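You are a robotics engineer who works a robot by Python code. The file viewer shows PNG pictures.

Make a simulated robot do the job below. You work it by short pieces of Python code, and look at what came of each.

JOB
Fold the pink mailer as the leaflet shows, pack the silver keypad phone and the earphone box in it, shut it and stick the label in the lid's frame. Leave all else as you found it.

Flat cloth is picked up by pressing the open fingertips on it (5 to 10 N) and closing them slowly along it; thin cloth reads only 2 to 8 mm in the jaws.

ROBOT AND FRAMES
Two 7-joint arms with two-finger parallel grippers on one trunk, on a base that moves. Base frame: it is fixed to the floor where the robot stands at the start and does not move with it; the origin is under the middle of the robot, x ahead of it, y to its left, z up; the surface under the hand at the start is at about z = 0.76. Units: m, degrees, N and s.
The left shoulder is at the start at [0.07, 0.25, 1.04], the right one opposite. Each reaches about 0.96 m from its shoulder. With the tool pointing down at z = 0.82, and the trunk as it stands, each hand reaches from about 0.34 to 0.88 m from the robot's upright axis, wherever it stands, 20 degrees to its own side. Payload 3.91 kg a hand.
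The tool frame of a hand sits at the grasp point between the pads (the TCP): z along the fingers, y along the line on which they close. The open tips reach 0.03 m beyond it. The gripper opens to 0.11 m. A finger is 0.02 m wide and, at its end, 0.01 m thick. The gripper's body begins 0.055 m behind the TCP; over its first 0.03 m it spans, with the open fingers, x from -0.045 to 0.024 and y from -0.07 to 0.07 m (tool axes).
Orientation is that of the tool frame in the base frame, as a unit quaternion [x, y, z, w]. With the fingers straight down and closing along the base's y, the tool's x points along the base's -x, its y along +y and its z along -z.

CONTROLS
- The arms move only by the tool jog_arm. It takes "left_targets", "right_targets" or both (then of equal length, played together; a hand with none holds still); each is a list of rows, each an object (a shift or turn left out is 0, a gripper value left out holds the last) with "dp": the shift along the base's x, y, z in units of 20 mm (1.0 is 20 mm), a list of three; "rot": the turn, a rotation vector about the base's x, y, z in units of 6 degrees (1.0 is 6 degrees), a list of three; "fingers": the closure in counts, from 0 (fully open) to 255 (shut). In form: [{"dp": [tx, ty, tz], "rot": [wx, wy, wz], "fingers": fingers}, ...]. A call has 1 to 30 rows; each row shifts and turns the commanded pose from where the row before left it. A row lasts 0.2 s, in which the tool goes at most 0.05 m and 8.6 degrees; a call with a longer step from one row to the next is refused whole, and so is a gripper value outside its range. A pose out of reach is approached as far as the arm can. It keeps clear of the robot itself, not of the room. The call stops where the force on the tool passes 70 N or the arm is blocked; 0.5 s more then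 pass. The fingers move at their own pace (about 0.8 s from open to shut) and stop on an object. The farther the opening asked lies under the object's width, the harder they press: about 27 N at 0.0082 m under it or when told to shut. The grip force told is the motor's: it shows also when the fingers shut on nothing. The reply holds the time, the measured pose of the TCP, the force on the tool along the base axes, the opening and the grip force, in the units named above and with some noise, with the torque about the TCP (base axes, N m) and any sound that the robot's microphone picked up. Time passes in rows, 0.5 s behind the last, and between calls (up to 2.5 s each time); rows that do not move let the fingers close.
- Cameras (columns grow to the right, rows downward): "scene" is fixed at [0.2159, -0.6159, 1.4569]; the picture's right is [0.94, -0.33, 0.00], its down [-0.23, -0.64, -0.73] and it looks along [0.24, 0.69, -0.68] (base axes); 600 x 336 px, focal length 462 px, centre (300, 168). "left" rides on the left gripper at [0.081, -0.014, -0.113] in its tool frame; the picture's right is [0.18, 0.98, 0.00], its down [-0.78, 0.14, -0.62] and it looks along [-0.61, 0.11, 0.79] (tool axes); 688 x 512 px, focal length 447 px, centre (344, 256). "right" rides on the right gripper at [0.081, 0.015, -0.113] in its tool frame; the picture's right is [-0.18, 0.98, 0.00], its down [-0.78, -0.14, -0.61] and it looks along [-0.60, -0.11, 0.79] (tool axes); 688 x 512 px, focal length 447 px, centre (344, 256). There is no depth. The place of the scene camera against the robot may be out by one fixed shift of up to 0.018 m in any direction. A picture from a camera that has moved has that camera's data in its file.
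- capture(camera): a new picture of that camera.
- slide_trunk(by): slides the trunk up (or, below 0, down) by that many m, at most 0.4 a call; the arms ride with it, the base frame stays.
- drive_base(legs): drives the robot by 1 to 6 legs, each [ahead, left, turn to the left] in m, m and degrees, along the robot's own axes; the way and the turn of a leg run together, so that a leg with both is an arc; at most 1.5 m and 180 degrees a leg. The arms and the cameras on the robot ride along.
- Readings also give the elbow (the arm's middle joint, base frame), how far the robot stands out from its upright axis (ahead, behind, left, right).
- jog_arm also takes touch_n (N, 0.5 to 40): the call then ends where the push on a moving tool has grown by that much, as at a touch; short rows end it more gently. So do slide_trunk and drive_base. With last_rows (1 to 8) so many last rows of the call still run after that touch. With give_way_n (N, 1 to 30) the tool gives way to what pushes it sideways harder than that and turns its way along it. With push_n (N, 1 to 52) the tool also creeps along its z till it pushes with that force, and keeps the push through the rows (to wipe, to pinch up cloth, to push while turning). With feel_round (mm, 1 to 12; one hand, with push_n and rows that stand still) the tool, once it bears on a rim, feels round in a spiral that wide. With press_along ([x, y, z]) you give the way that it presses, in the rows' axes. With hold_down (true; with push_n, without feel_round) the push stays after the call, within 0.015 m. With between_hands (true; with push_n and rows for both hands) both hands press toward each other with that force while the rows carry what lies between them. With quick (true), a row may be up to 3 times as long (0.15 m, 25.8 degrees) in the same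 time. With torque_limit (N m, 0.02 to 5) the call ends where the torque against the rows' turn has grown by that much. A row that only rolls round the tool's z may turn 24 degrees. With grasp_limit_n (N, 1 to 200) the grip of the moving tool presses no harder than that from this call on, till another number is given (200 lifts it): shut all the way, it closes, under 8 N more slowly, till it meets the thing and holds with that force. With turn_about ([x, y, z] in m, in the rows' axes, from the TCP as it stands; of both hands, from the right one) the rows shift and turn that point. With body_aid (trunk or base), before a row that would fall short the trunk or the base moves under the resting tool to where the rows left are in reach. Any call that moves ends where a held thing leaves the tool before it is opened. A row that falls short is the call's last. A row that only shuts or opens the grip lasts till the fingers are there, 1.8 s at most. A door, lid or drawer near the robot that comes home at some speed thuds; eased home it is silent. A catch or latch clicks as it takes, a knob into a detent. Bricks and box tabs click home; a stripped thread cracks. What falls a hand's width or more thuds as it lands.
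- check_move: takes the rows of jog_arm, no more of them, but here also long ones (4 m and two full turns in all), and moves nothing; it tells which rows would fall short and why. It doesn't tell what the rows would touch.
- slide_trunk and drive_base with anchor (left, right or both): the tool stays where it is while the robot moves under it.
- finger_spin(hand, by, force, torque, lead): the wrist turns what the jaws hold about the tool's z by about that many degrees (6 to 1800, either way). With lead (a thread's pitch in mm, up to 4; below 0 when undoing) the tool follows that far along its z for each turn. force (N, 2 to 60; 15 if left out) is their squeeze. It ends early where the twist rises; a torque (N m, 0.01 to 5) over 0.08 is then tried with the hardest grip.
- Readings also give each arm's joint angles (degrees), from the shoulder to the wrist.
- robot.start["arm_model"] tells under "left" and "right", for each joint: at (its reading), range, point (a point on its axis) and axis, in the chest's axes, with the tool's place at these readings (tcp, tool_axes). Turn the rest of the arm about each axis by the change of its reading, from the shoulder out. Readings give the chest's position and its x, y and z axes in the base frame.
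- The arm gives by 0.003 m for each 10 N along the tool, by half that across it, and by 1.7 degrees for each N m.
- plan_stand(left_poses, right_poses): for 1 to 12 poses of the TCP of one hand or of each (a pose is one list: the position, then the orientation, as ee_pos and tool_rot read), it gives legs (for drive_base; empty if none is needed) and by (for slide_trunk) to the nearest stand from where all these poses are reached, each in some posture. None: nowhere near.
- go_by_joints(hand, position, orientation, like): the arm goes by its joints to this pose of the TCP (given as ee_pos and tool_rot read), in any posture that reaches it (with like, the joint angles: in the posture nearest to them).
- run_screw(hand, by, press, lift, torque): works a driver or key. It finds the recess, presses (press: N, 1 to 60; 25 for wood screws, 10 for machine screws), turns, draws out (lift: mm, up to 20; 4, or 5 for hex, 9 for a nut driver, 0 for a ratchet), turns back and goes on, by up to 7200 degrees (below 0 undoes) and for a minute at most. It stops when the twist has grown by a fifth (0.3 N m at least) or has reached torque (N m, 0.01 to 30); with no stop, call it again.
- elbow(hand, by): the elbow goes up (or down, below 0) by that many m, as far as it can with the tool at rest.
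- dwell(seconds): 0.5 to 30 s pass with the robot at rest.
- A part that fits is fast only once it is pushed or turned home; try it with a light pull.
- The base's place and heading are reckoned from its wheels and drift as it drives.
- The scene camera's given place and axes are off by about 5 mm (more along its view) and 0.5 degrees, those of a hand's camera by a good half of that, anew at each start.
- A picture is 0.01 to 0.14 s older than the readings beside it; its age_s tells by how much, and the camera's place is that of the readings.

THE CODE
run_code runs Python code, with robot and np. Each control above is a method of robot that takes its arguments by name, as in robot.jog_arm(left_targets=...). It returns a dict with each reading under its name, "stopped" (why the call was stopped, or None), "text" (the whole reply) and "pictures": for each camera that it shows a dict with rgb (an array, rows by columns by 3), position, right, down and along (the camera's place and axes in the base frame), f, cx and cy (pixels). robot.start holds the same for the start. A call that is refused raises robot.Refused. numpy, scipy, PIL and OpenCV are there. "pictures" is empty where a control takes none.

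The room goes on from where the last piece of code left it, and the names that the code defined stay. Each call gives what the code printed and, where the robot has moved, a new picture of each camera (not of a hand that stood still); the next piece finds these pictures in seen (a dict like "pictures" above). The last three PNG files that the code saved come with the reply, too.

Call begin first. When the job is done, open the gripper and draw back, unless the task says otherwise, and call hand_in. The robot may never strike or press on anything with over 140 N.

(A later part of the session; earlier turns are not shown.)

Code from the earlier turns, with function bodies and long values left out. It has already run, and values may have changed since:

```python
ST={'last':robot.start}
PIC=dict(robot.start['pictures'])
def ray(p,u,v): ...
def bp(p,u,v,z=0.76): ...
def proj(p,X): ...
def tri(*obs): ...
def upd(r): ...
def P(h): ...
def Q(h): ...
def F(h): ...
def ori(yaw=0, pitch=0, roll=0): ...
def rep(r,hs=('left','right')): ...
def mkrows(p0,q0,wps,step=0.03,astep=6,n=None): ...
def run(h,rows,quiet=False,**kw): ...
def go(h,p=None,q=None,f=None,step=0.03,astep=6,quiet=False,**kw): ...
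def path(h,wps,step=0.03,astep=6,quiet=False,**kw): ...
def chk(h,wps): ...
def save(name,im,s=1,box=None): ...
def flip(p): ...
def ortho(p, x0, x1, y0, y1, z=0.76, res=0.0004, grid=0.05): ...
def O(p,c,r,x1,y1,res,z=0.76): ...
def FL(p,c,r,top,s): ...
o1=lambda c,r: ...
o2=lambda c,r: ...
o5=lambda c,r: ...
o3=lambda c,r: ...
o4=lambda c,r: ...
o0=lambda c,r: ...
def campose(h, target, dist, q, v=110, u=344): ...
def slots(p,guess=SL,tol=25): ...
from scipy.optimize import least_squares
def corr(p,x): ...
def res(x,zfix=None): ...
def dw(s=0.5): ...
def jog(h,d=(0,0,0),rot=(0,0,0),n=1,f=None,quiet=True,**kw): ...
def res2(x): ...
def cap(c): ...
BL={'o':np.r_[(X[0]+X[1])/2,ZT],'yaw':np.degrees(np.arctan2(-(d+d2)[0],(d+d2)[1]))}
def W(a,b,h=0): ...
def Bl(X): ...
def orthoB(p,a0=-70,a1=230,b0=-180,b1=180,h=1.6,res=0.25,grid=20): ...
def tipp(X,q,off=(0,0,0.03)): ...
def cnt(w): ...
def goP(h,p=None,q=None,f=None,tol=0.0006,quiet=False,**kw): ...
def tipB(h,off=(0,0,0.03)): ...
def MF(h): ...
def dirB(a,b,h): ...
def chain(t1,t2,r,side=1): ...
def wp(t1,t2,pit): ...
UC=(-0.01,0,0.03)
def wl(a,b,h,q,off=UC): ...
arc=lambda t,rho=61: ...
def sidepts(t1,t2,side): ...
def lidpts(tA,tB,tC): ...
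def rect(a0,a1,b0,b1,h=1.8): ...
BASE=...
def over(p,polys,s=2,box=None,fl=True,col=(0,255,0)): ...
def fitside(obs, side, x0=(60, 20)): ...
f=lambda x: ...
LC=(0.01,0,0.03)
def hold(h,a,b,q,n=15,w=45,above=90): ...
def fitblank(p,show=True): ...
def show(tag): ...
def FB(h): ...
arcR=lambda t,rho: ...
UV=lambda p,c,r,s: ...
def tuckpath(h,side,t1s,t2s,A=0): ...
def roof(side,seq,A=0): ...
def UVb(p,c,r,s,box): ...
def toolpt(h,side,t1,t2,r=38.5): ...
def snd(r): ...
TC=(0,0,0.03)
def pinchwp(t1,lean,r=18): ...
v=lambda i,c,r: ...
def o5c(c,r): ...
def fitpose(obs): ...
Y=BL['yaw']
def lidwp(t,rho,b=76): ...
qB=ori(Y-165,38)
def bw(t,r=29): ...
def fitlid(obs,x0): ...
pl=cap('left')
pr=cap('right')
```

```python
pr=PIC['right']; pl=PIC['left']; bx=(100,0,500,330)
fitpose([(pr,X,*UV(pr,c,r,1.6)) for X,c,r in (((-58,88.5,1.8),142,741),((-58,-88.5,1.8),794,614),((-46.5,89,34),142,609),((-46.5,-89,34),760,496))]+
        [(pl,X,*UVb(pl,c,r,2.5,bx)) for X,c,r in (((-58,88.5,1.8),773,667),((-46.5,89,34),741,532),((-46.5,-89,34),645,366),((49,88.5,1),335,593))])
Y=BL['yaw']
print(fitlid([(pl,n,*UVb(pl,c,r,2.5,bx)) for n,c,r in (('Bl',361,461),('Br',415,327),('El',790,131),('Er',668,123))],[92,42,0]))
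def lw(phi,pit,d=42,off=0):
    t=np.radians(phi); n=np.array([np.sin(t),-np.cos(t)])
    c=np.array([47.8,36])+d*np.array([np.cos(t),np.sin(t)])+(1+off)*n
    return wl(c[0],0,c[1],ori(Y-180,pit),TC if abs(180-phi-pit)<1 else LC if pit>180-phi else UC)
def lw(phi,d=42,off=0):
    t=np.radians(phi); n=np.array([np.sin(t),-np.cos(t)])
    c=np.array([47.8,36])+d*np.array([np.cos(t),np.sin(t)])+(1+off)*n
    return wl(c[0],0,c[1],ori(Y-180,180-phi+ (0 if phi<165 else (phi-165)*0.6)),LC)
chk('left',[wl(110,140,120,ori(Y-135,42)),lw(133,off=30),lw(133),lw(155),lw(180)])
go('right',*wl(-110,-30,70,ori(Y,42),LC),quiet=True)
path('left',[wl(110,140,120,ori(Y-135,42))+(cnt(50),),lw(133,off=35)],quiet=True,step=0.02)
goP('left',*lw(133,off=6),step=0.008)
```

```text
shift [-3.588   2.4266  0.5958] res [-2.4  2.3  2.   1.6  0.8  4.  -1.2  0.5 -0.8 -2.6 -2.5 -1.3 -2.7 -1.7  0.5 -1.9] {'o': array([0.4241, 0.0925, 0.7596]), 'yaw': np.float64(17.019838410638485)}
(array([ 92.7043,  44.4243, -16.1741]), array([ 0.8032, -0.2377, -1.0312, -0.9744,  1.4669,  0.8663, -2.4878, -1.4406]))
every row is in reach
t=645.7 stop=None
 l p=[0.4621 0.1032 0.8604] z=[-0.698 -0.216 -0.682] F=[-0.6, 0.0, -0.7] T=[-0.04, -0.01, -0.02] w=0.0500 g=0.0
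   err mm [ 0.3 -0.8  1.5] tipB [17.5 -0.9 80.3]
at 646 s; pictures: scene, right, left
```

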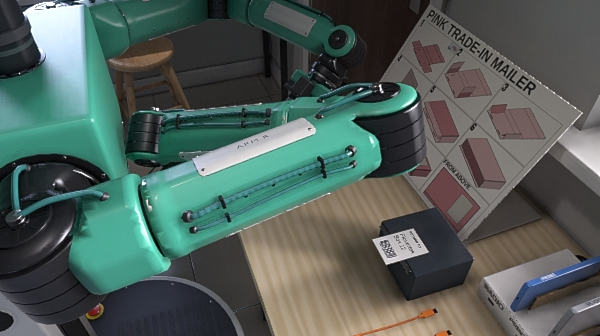

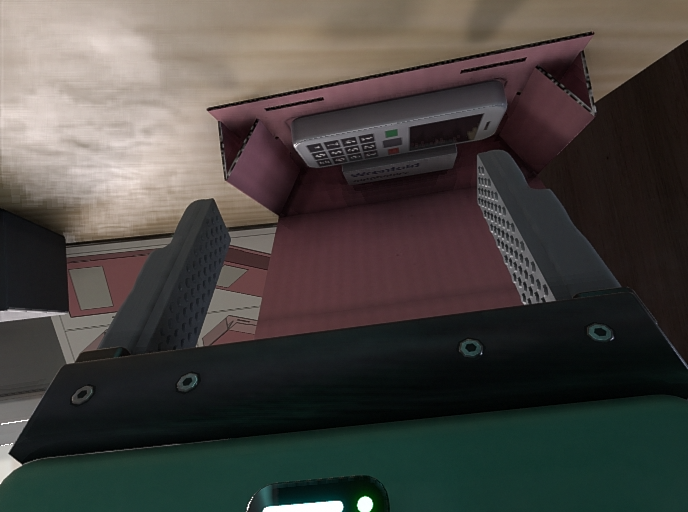

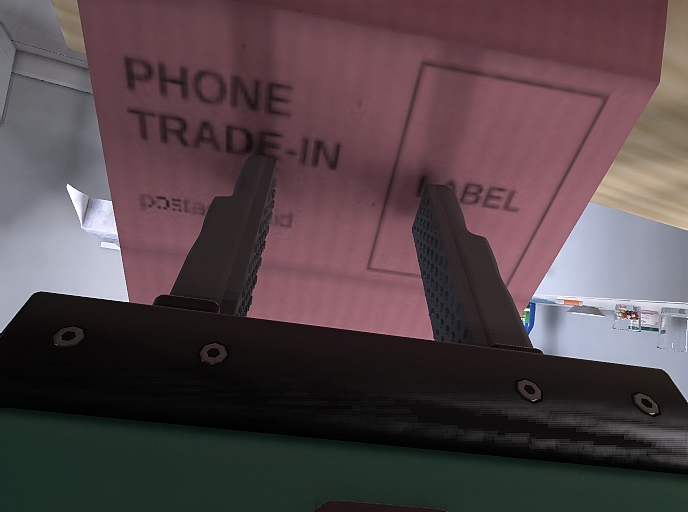

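```python
r=path('left',[lw(p) for p in (133,138,144,150,156,162)],step=0.003,astep=3,quiet=True,touch_n=7); dw(); print(r['stopped'],tipB('left',LC),FB('left'))
pr=cap('right'); save('a.png',over(pr,BASE+lidpts(92,70,0),1.6))
r=path('left',[lw(p) for p in (168,173,177)],step=0.002,astep=3,quiet=True,touch_n=7); dw(); print(r['stopped'],tipB('left',LC),FB('left'))
pr=cap('right'); save('b.png',over(pr,BASE+lidpts(92,85,0),1.6))
```

```text
None [ 9.5134 -1.78   50.0776] [0.0039 0.3544 1.31  ]
None [ 5.8684  0.2    39.2335] [-0.5027  0.8859  1.93  ]
at 653 s; pictures: scene, left, a.png, b.png
```

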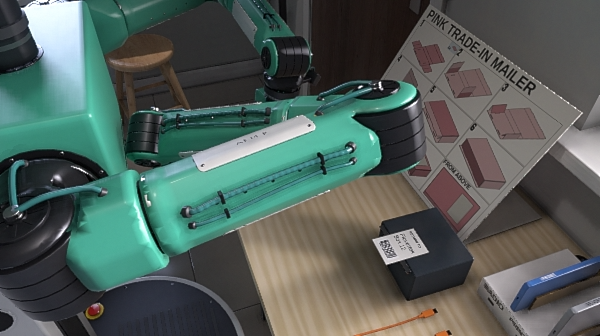

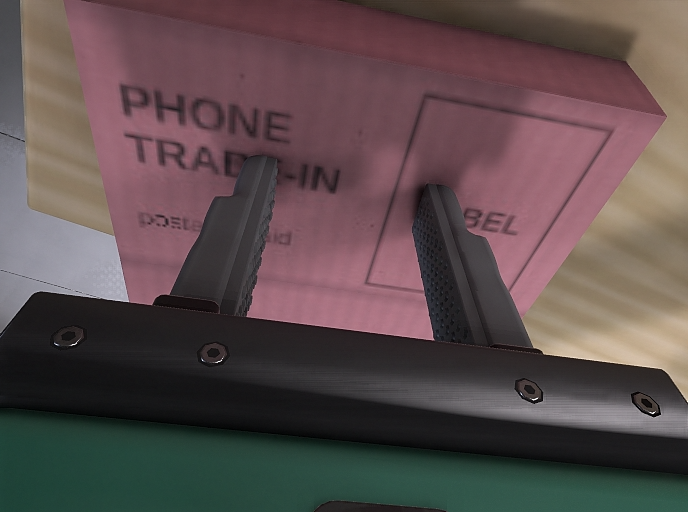

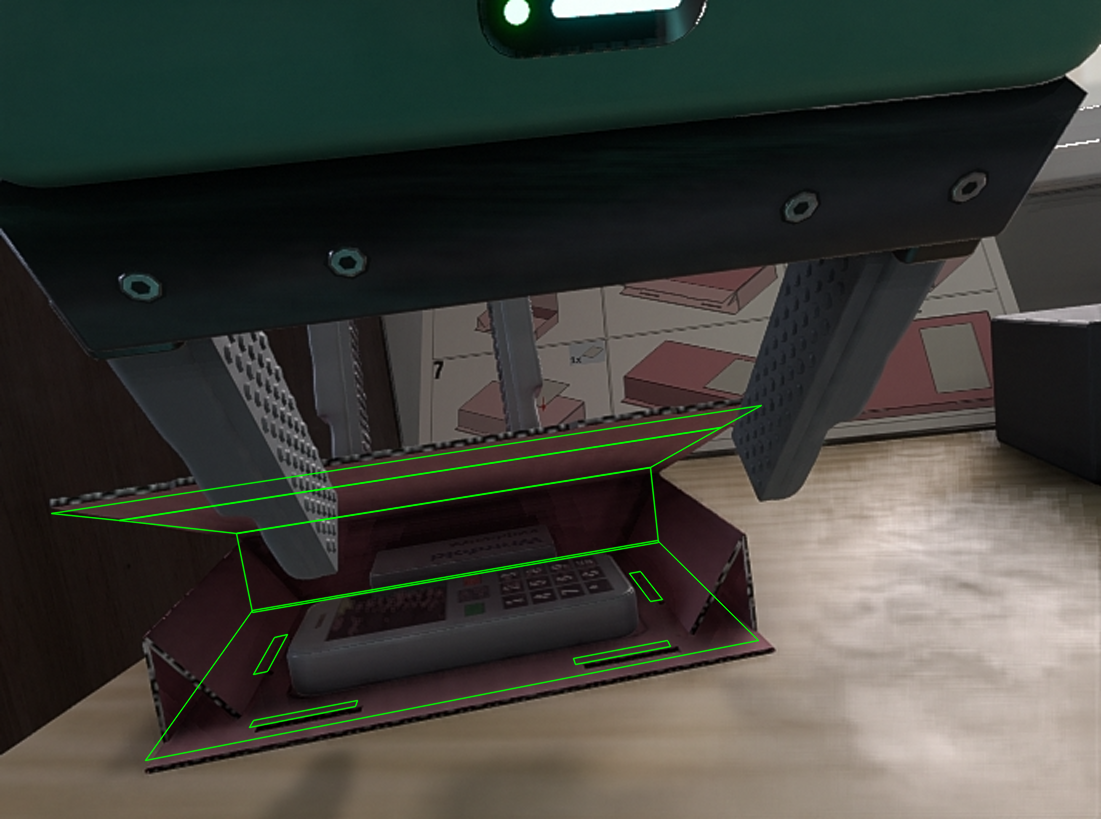

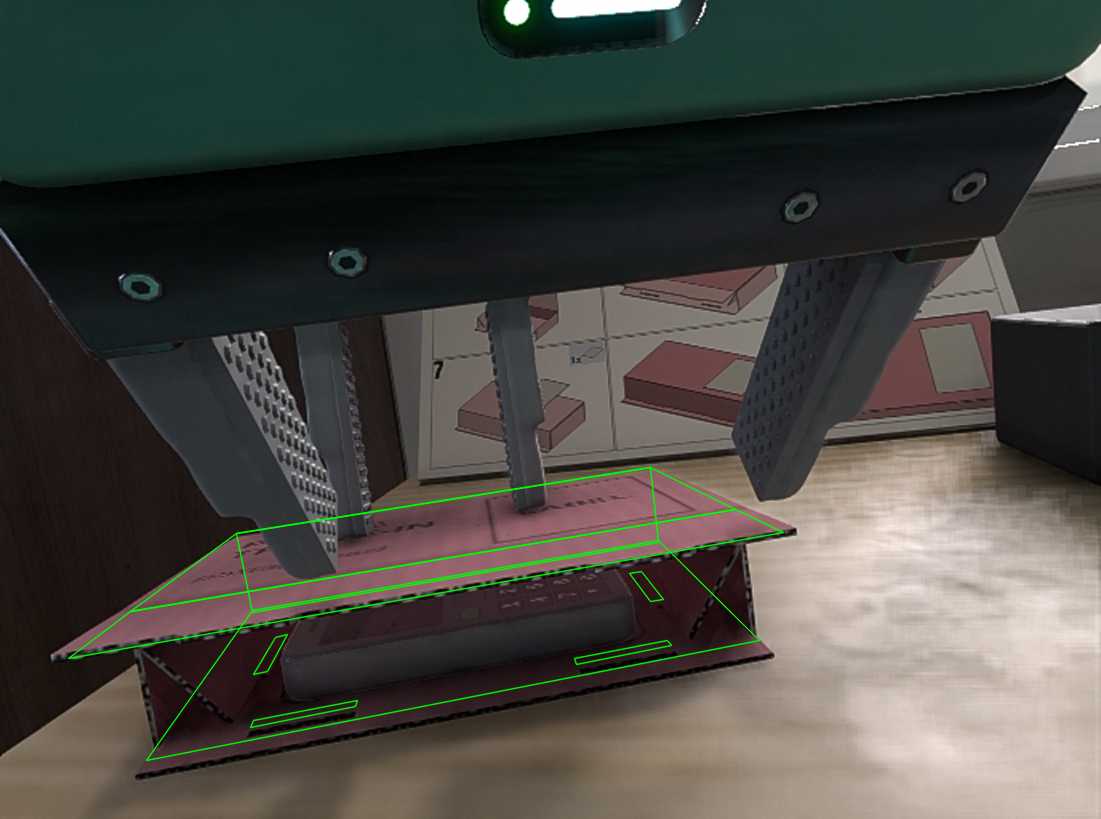

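```python
r=jog('left',n=10,push_n=12,press_along=[0,0,-1],hold_down=True); print(tipB('left',LC),FB('left'),snd(r))
go('right',*wl(-105,0,62,ori(Y,38),LC),f=cnt(80),quiet=True,step=0.01); dw()
pr=cap('right'); save('b.png',over(pr,BASE+lidpts(92,88,0),2.4,(50,0,688,260)))
```

```text
[ 4.121   0.4308 35.7429] [-0.5571  1.4255  9.34  ] []
at 656 s; pictures: scene, right, left, b.png
```

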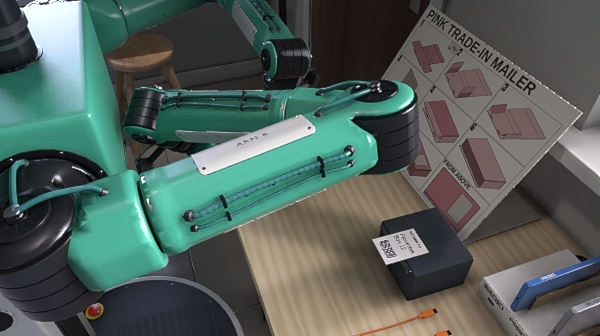

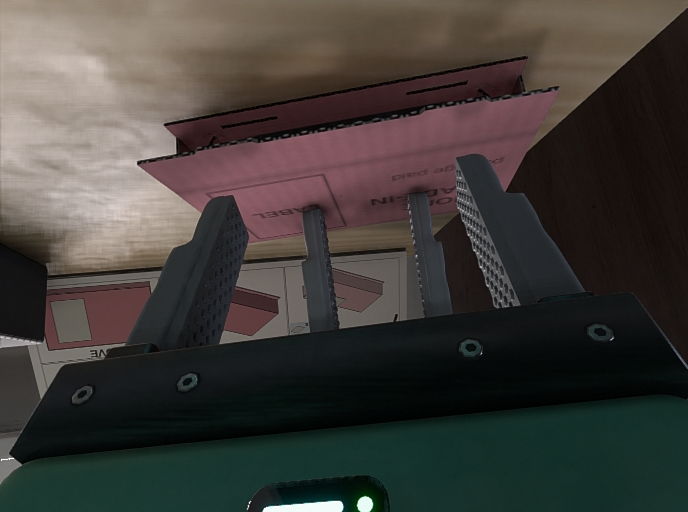

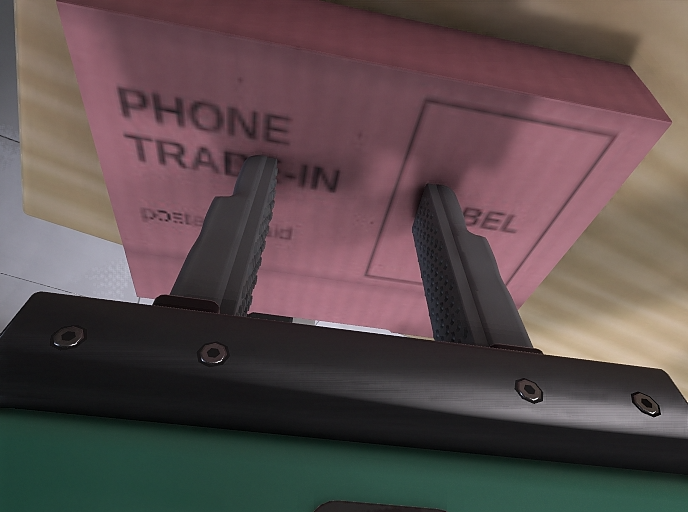

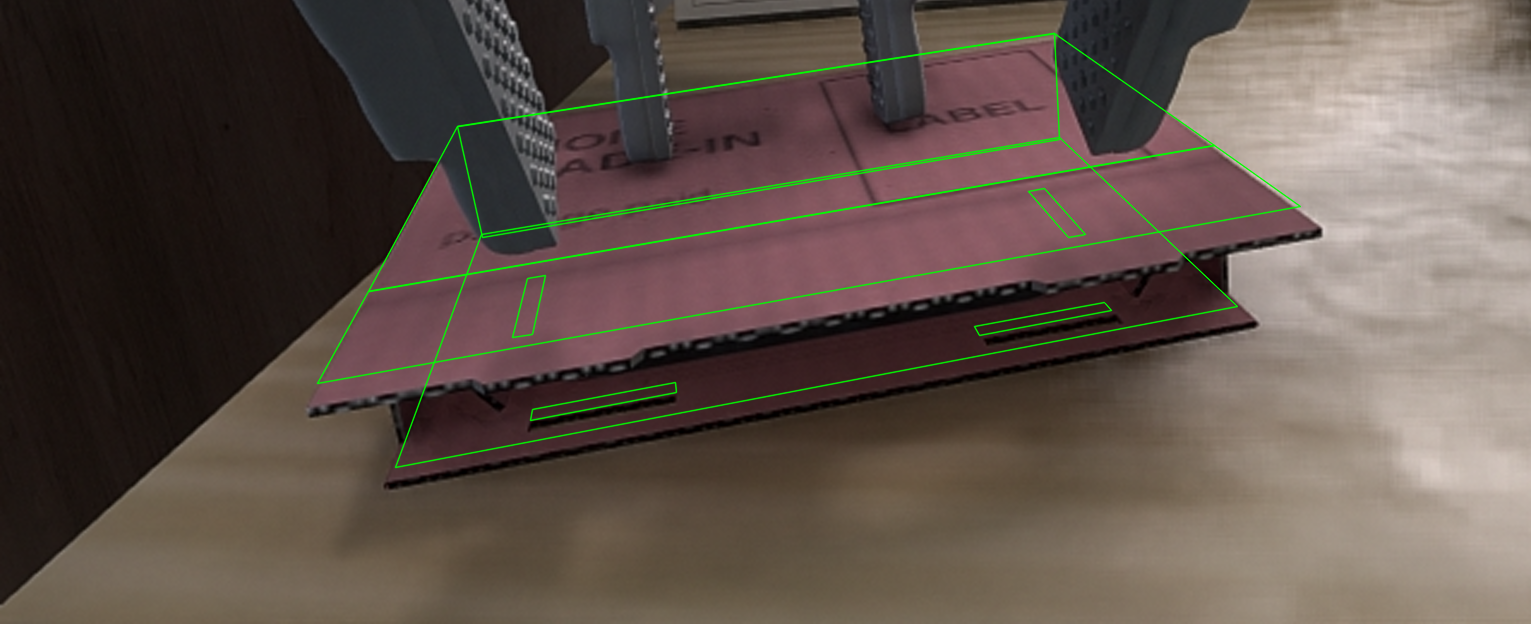

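```python
bx=(50,0,688,260)
fitpose([(pr,X,*UVb(pr,c,r,2.4,bx)) for X,c,r in (((-58,88.5,1.8),386,484),((-58,-88.5,1.8),1258,321),((-82,88.5,35.8),308,409),((-82,-88.5,35.8),1322,228))])
Y=BL['yaw']
r=jog('left',n=4,push_n=15,press_along=[0,0,-1],hold_down=True)
def fw_(psi,r=22,off=0):
    t=np.radians(psi); d=np.array([-np.cos(t),-np.sin(t)]); n=np.array([-np.sin(t),np.cos(t)])
    c=np.array([-49.3,35])+r*d+(1+off)*n
    return wl(c[0],0,c[1],ori(Y,18+7*psi/90),UC)
chk('right',[fw_(0,off=12),fw_(0),fw_(45),fw_(90)])
goP('right',*fw_(0,off=9),step=0.008)
for seq in ((5,15),(28,40),(52,62),(70,)):
    r=path('right',[fw_(p) for p in seq],step=0.002,astep=2,quiet=True,touch_n=10); s=snd(r); dw(); print(seq,tipB('right',UC),FB('right'),FB('left'),s)
    if r['stopped'] or np.linalg.norm(FB('right'))>11: break
pr=cap('right'); save('b.png',over(pr,BASE+lidpts(92,88,70),2.2,(0,0,688,300)))
```

```text
shift [-6.2962 -2.4087 -0.5346] res [-0.9 -1.4  0.7 -1.5  0.8  1.5 -0.5  1.5] {'o': array([0.4179, 0.09  , 0.7596]), 'yaw': np.float64(16.485212321642585)}
every row is in reach
t=660.4 stop=None
 r p=[0.3324 0.0643 0.8309] z=[ 0.3    0.088 -0.95 ] F=[0.1, 0.0, -0.9] T=[0.01, -0.03, -0.01] w=0.0797 g=0.0
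   err mm [ 0.9 -0.2  0.9] tipB [-79.9  -0.5  42.8]
(5, 15) [-69.5492  -1.1628  29.0957] [-0.0857  0.3799  2.91  ] [-0.3335  1.3397 14.82  ] []
(28, 40) [-68.5598   1.6433  22.7558] [-1.4273 -1.7572  5.51  ] [-0.5613  1.8034 14.8   ] []
(52, 62) [-62.474    1.4015  16.3989] [-3.9147  2.0658  1.96  ] [-0.2403  0.7385 14.74  ] []
(70,) [-57.122    0.5412  14.1571] [-4.5237  2.0166  1.55  ] [-0.3832  1.0311 14.97  ] []
at 668 s; pictures: scene, right, b.png
```

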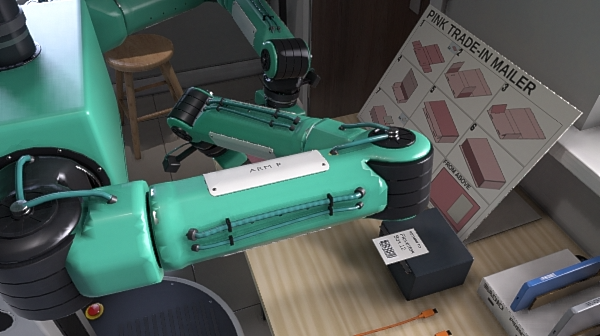

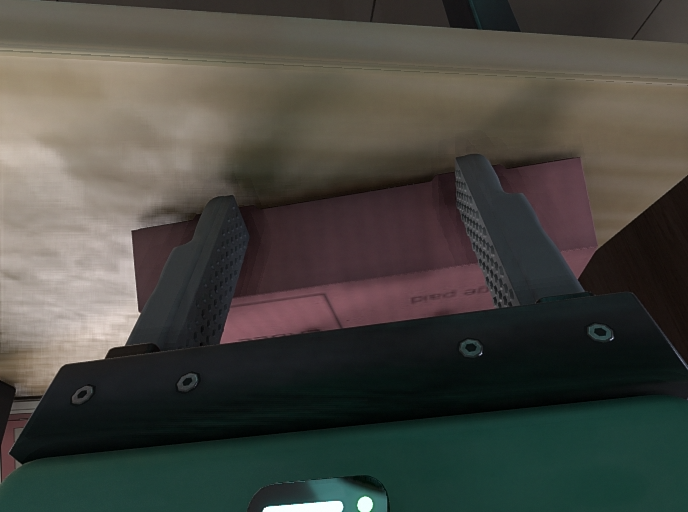

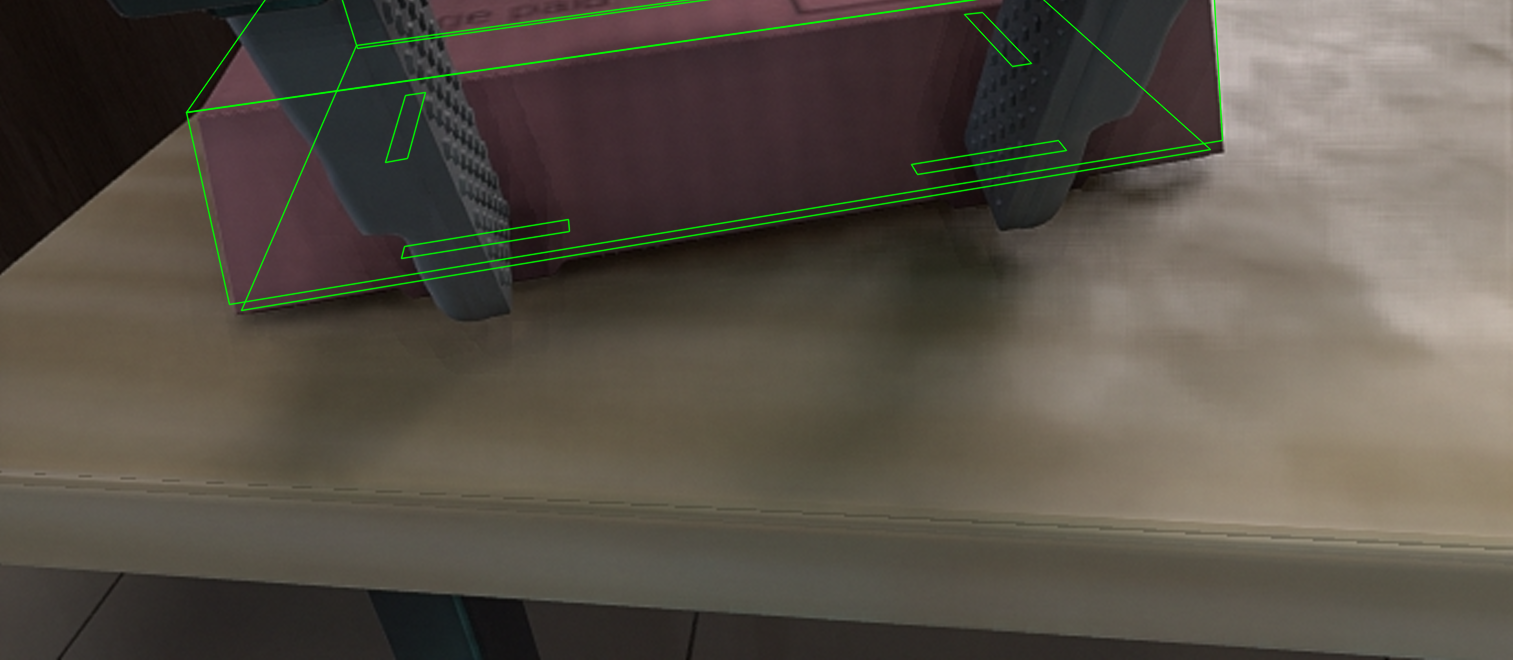

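```python
r=jog('left',n=5,push_n=10,press_along=[0,0,-1],hold_down=True); print(FB('left'))
for i in range(8):
    r=jog('right',dirB(0.0012,0,0.0003 if i<3 else -0.0002),n=2); s=snd(r); r=dw(); s+=snd(r); print(tipB('right',UC),FB('right'),FB('left'),s)
    if s or FB('right')[0]<-8: break
pr=cap('right'); save('b.png',over(pr,BASE+lidpts(92,88,90),2.2,(0,0,688,300)))
```

```text
[-0.5343  0.7317 11.09  ]
[-55.8823  -0.5556  12.8571] [-4.0137 -0.4182  1.03  ] [0.0619 0.8786 9.92  ] []
[-55.1523  -0.9996  13.7636] [-6.2135  0.2536  1.61  ] [1.6835 0.3674 9.39  ] []
[-55.0564  -1.028   13.7636] [-7.0671  0.0474  2.11  ] [2.2008 0.6002 9.99  ] []
[-53.5708  -1.4245  13.7205] [-8.2777  0.2909  2.68  ] [2.6043 0.2722 9.57  ] []
at 674 s; pictures: scene, right, b.png
```

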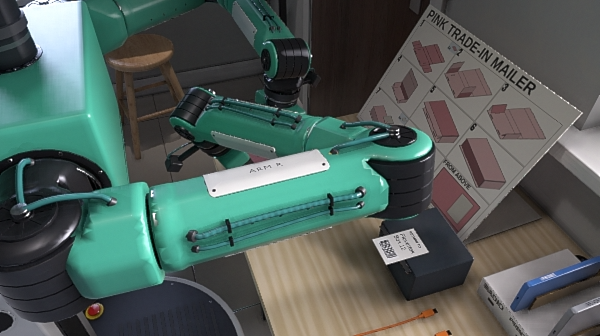

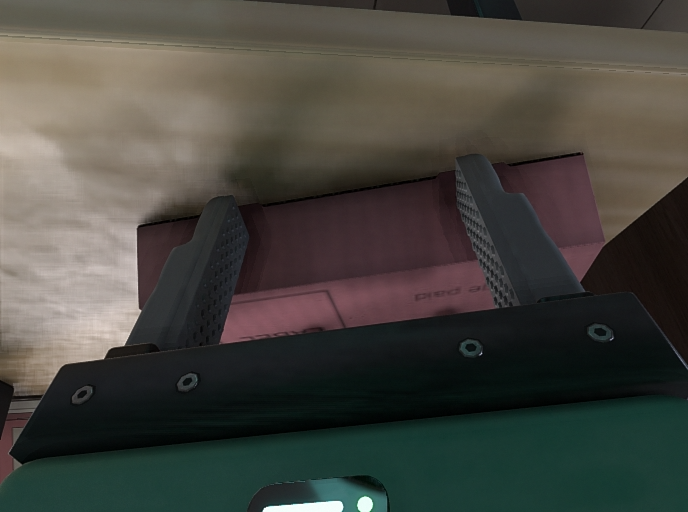

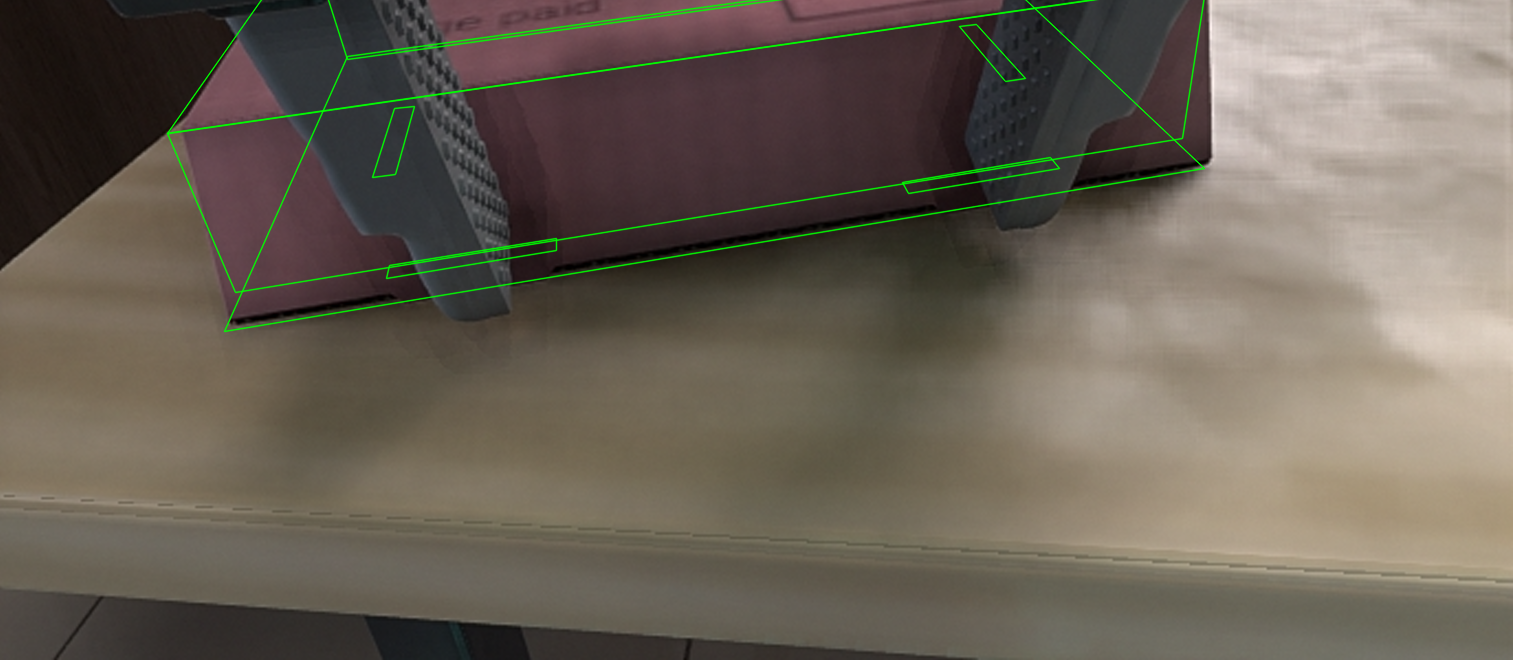

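```python
r=jog('right',dirB(-0.0006,0,0.0008),n=2)
r=jog('left',n=5,push_n=8,press_along=[0,0,-1],hold_down=True); dw(); print(FB('left'),FB('right'))
for i in range(6):
    r=jog('right',dirB(0.0001,0,0.001),n=2); s=snd(r); r=dw(); s+=snd(r); print(tipB('right',UC),FB('right'),FB('left'),tipB('left',LC),s)
    if s or tipB('right',UC)[2]>16.8: break
pr=cap('right'); save('b.png',over(pr,BASE,2.2,(0,0,688,300)))
```

```text
[3.7836 1.5084 9.27  ] [-7.4757 -0.3114  2.36  ]
[-52.9065  -2.3512  15.1205] [-6.7961  0.0819  2.05  ] [3.6282 1.0538 7.2   ] [13.4137  1.1393 36.8606] []
[-52.7054  -2.919   15.6695] [-6.115   0.0576  0.91  ] [4.0302 0.8618 7.15  ] [13.4137  1.1393 36.8606] []
[-52.6082  -1.6596  16.709 ] [-3.8895 -0.0691  0.89  ] [3.7064 0.6134 7.19  ] [13.4137  1.1393 36.8606] []
[-54.0209  -0.7993  18.3163] [-2.5913  0.089   0.6   ] [3.415 0.439 7.   ] [13.4137  1.1393 36.8606] []
at 681 s; pictures: scene, right, b.png
```

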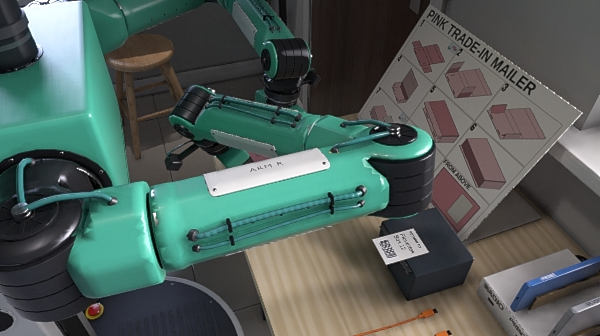

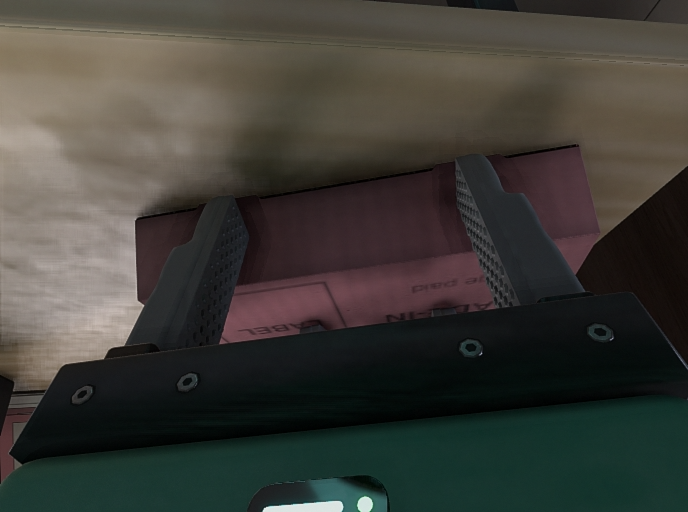

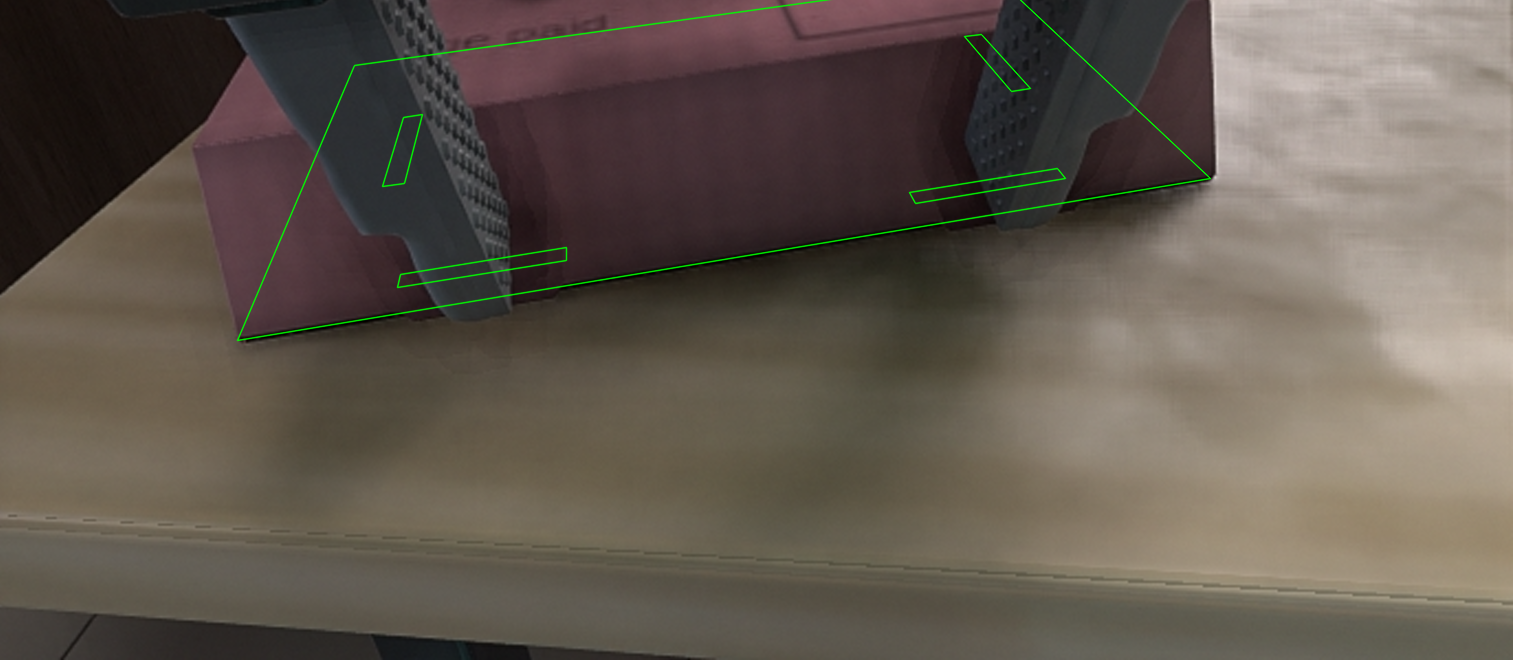

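```python
r=path('right',[wl(-64,0,19,ori(Y,23),UC),wl(-80,0,22,ori(Y,23),UC),wl(-105,0,45,ori(Y,28),UC)],step=0.004,quiet=True)
r=path('left',[wl(15,0,45,ori(Y-180,20),LC),wl(22,0,60,ori(Y-180,25),LC),wl(50,0,70,ori(Y-180,14),TC)+(cnt(70),)],step=0.004,quiet=True); dw(1)
pr=cap('right'); save('b.png',over(pr,BASE+lidpts(92,60,45),2.2,(0,0,688,330)))
pl=cap('left'); save('a.png',over(pl,BASE+lidpts(92,60,45),2.2,(0,0,688,330)))
```

```text
at 689 s; pictures: scene, right, left, b.png, a.png
```

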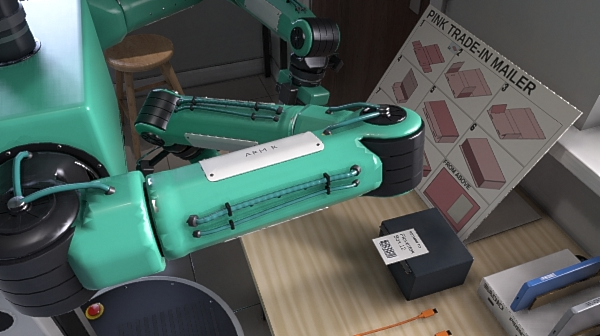

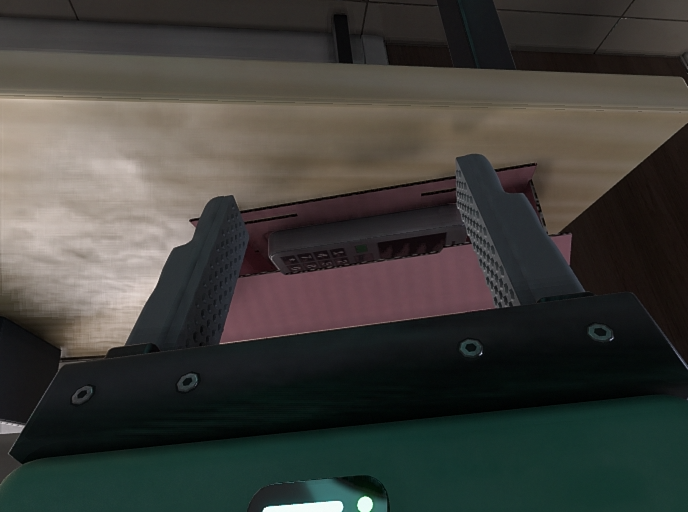

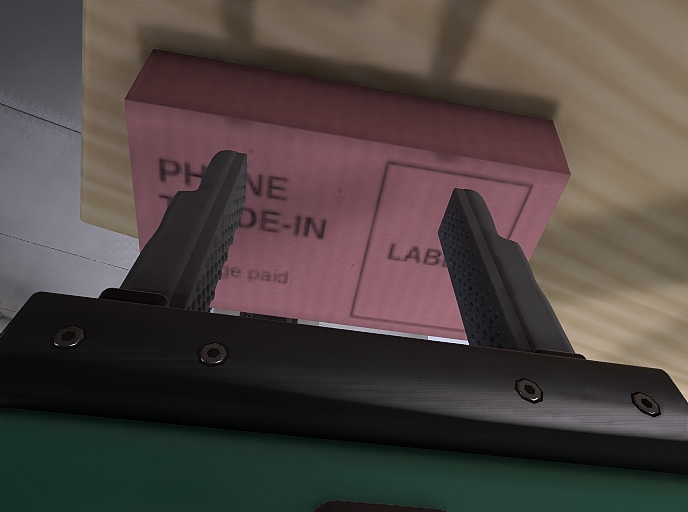

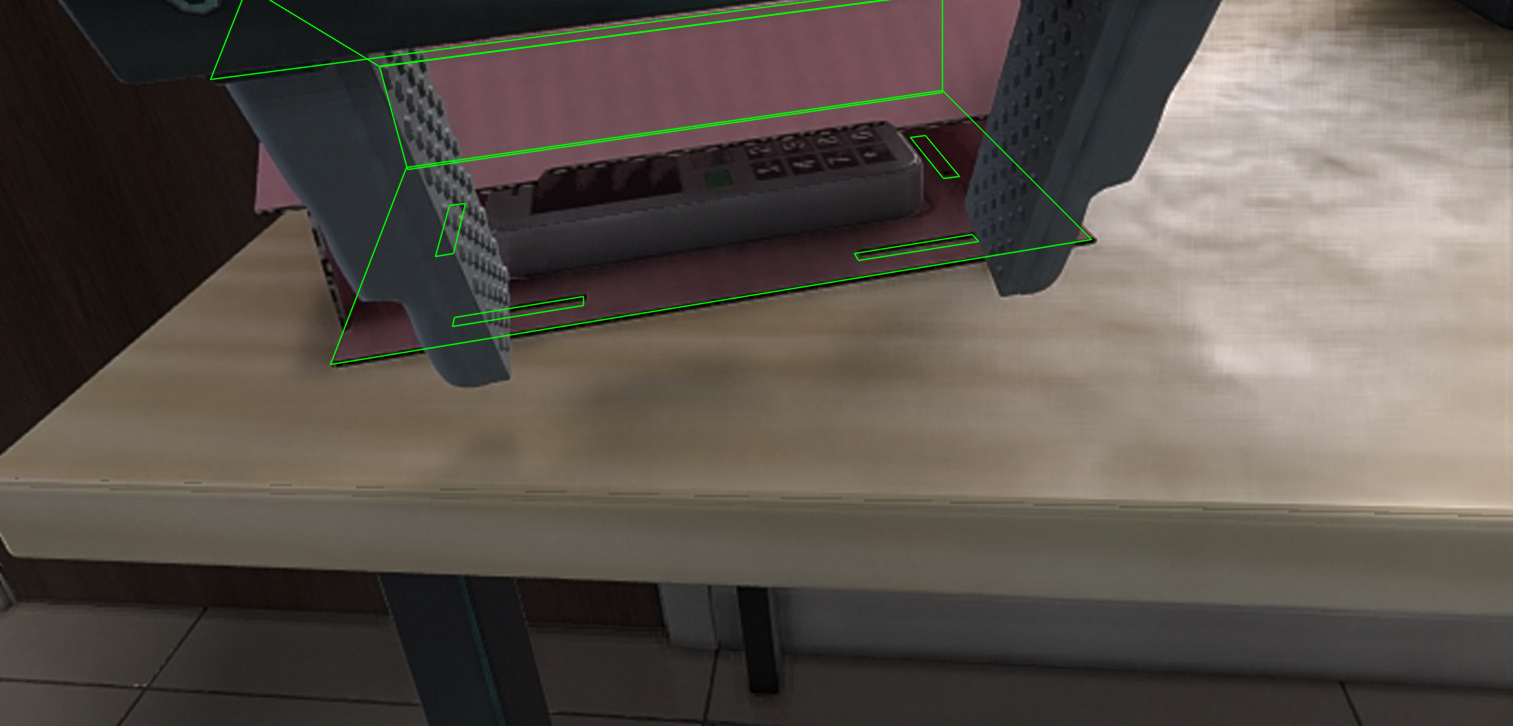

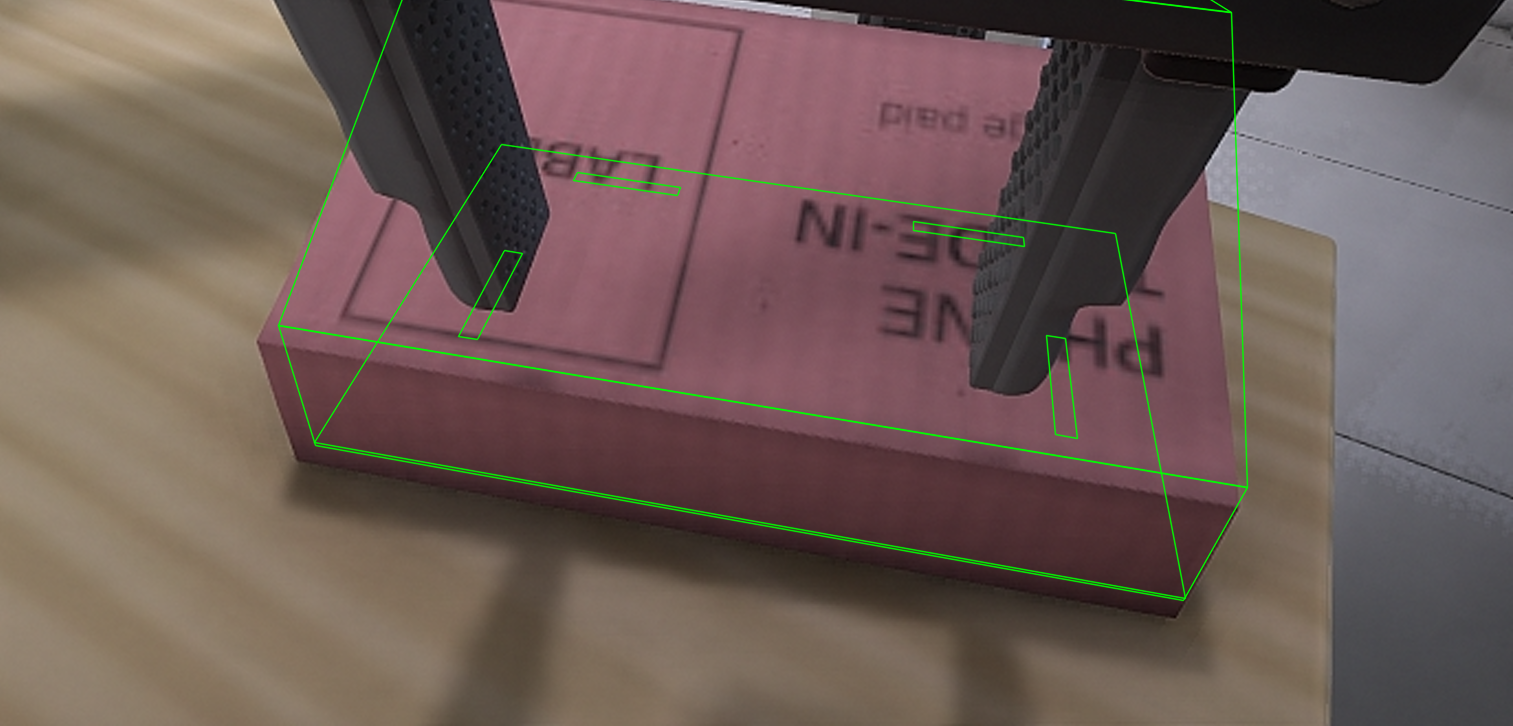

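```python
bx=(0,0,688,330)
print(fitlid([(pr,'El',*UVb(pr,257,210,2.2,bx)),(pl,'Bl',*UVb(pl,1243,505,2.2,bx))],[92,75,55]))
q14=ori(Y-180,14)
goP('left',*wl(51,0,46,q14,TC),step=0.006,quiet=True)
r=jog('left',(0,0,-0.012),n=8,touch_n=6)
r=jog('left',n=7,push_n=15,press_along=[0,0,-1],hold_down=True); print(tipB('left',TC),FB('left'),snd(r))
pr=cap('right'); save('b.png',over(pr,BASE+lidpts(92,76,55),2.2,(0,0,688,330)))
```

```text
(array([87.3954, 75.4425, 53.0485]), array([-0.    ,  0.    , -4.4389,  1.0827]))
t=695.1 stop=stopped in row 8 (left hand): the force on the tool changed by as much as was asked; the commanded pose now lies on the row's line, as far along as the tool got
 l p=[0.4746 0.1069 0.825 ] z=[-0.23  -0.072 -0.97 ] F=[0.5, 0.1, 1.1] T=[0.01, 0.04, -0.01] w=0.0699 g=0.1
[51.7116  0.0225 35.3003] [-0.8265  1.5065 13.78  ] []
at 697 s; pictures: scene, left, b.png
```

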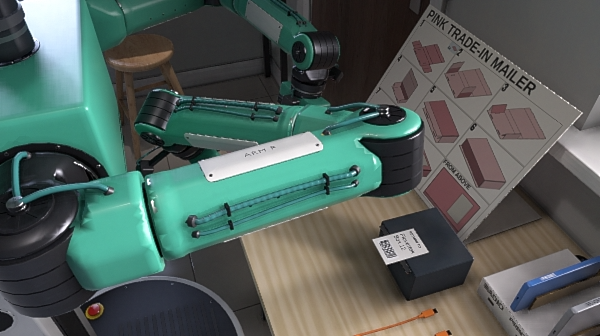

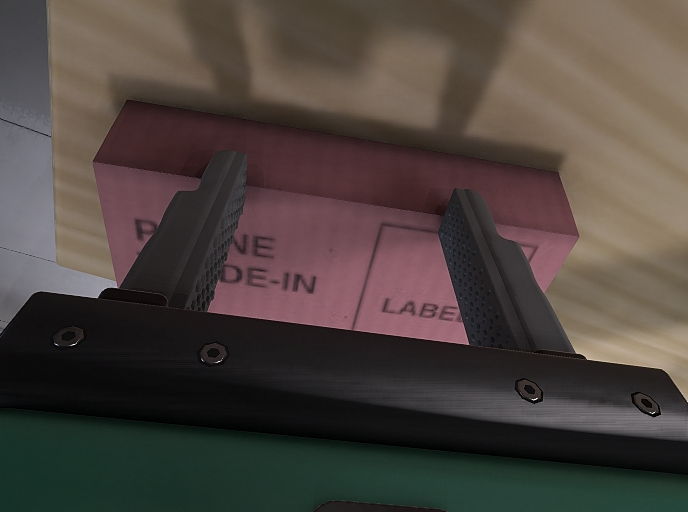

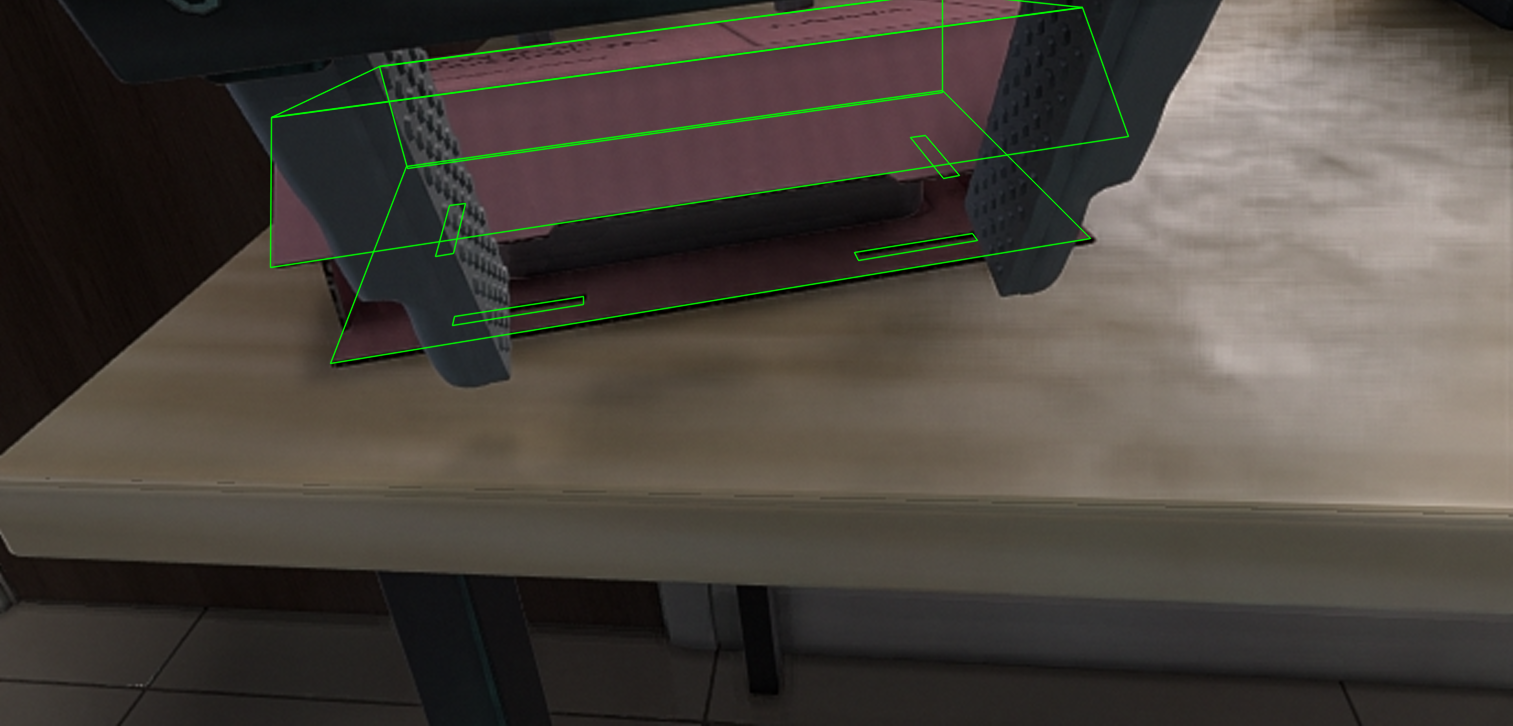

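```python
FC=(-0.01,0,0.021)
def ramp(psi,off=0,pit=14):
    t=np.radians(psi); c=np.array([-47.9,54.5])+35*np.array([-np.cos(t),-np.sin(t)])+[-0.8-off,0]
    return wl(c[0],0,c[1],ori(Y,pit),FC)
chk('right',[ramp(43,8),ramp(43),ramp(70),ramp(90)])
goP('right',*ramp(43,6),step=0.006,touch_n=4)
for seq in ((43,50),(58,66),(74,81),(86,90)):
    r=path('right',[ramp(p) for p in seq],step=0.002,astep=2,quiet=True,touch_n=8); s=snd(r); dw(); print(seq,tipB('right',FC),FB('right'),FB('left'),s)
    if r['stopped'] or np.linalg.norm(FB('right'))>8: break
pr=cap('right'); save('b.png',over(pr,BASE+lidpts(92,77,101),2.2,(0,0,688,330)))
```

```text
every row is in reach
t=700.5 stop=None
 r p=[0.3262 0.0645 0.8072] z=[ 0.23   0.074 -0.97 ] F=[0.3, 0.8, -0.6] T=[0.04, -0.01, 0.0] w=0.0794 g=0.1
   err mm [-0.5  1.4 -1. ] tipB [-87.9   1.7  18.5]
(43, 50) [-69.8061  -1.2327  28.0262] [-1.0775 -0.7866 -0.2   ] [ 0.3228  1.0203 13.74  ] []
(58, 66) [-63.3477   0.5306  21.9257] [-2.051   0.8573 -0.09  ] [ 0.5122  0.568  13.94  ] []
(74, 81) [-54.5284  -0.195   19.1335] [-2.7083 -0.377  -0.44  ] [ 1.3951  1.4017 13.9   ] []
(86, 90) [-48.764    1.104   21.0614] [-2.6126 -0.8641 -1.    ] [ 1.4712  1.0246 15.3   ] []
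at 709 s; pictures: scene, right, b.png
```

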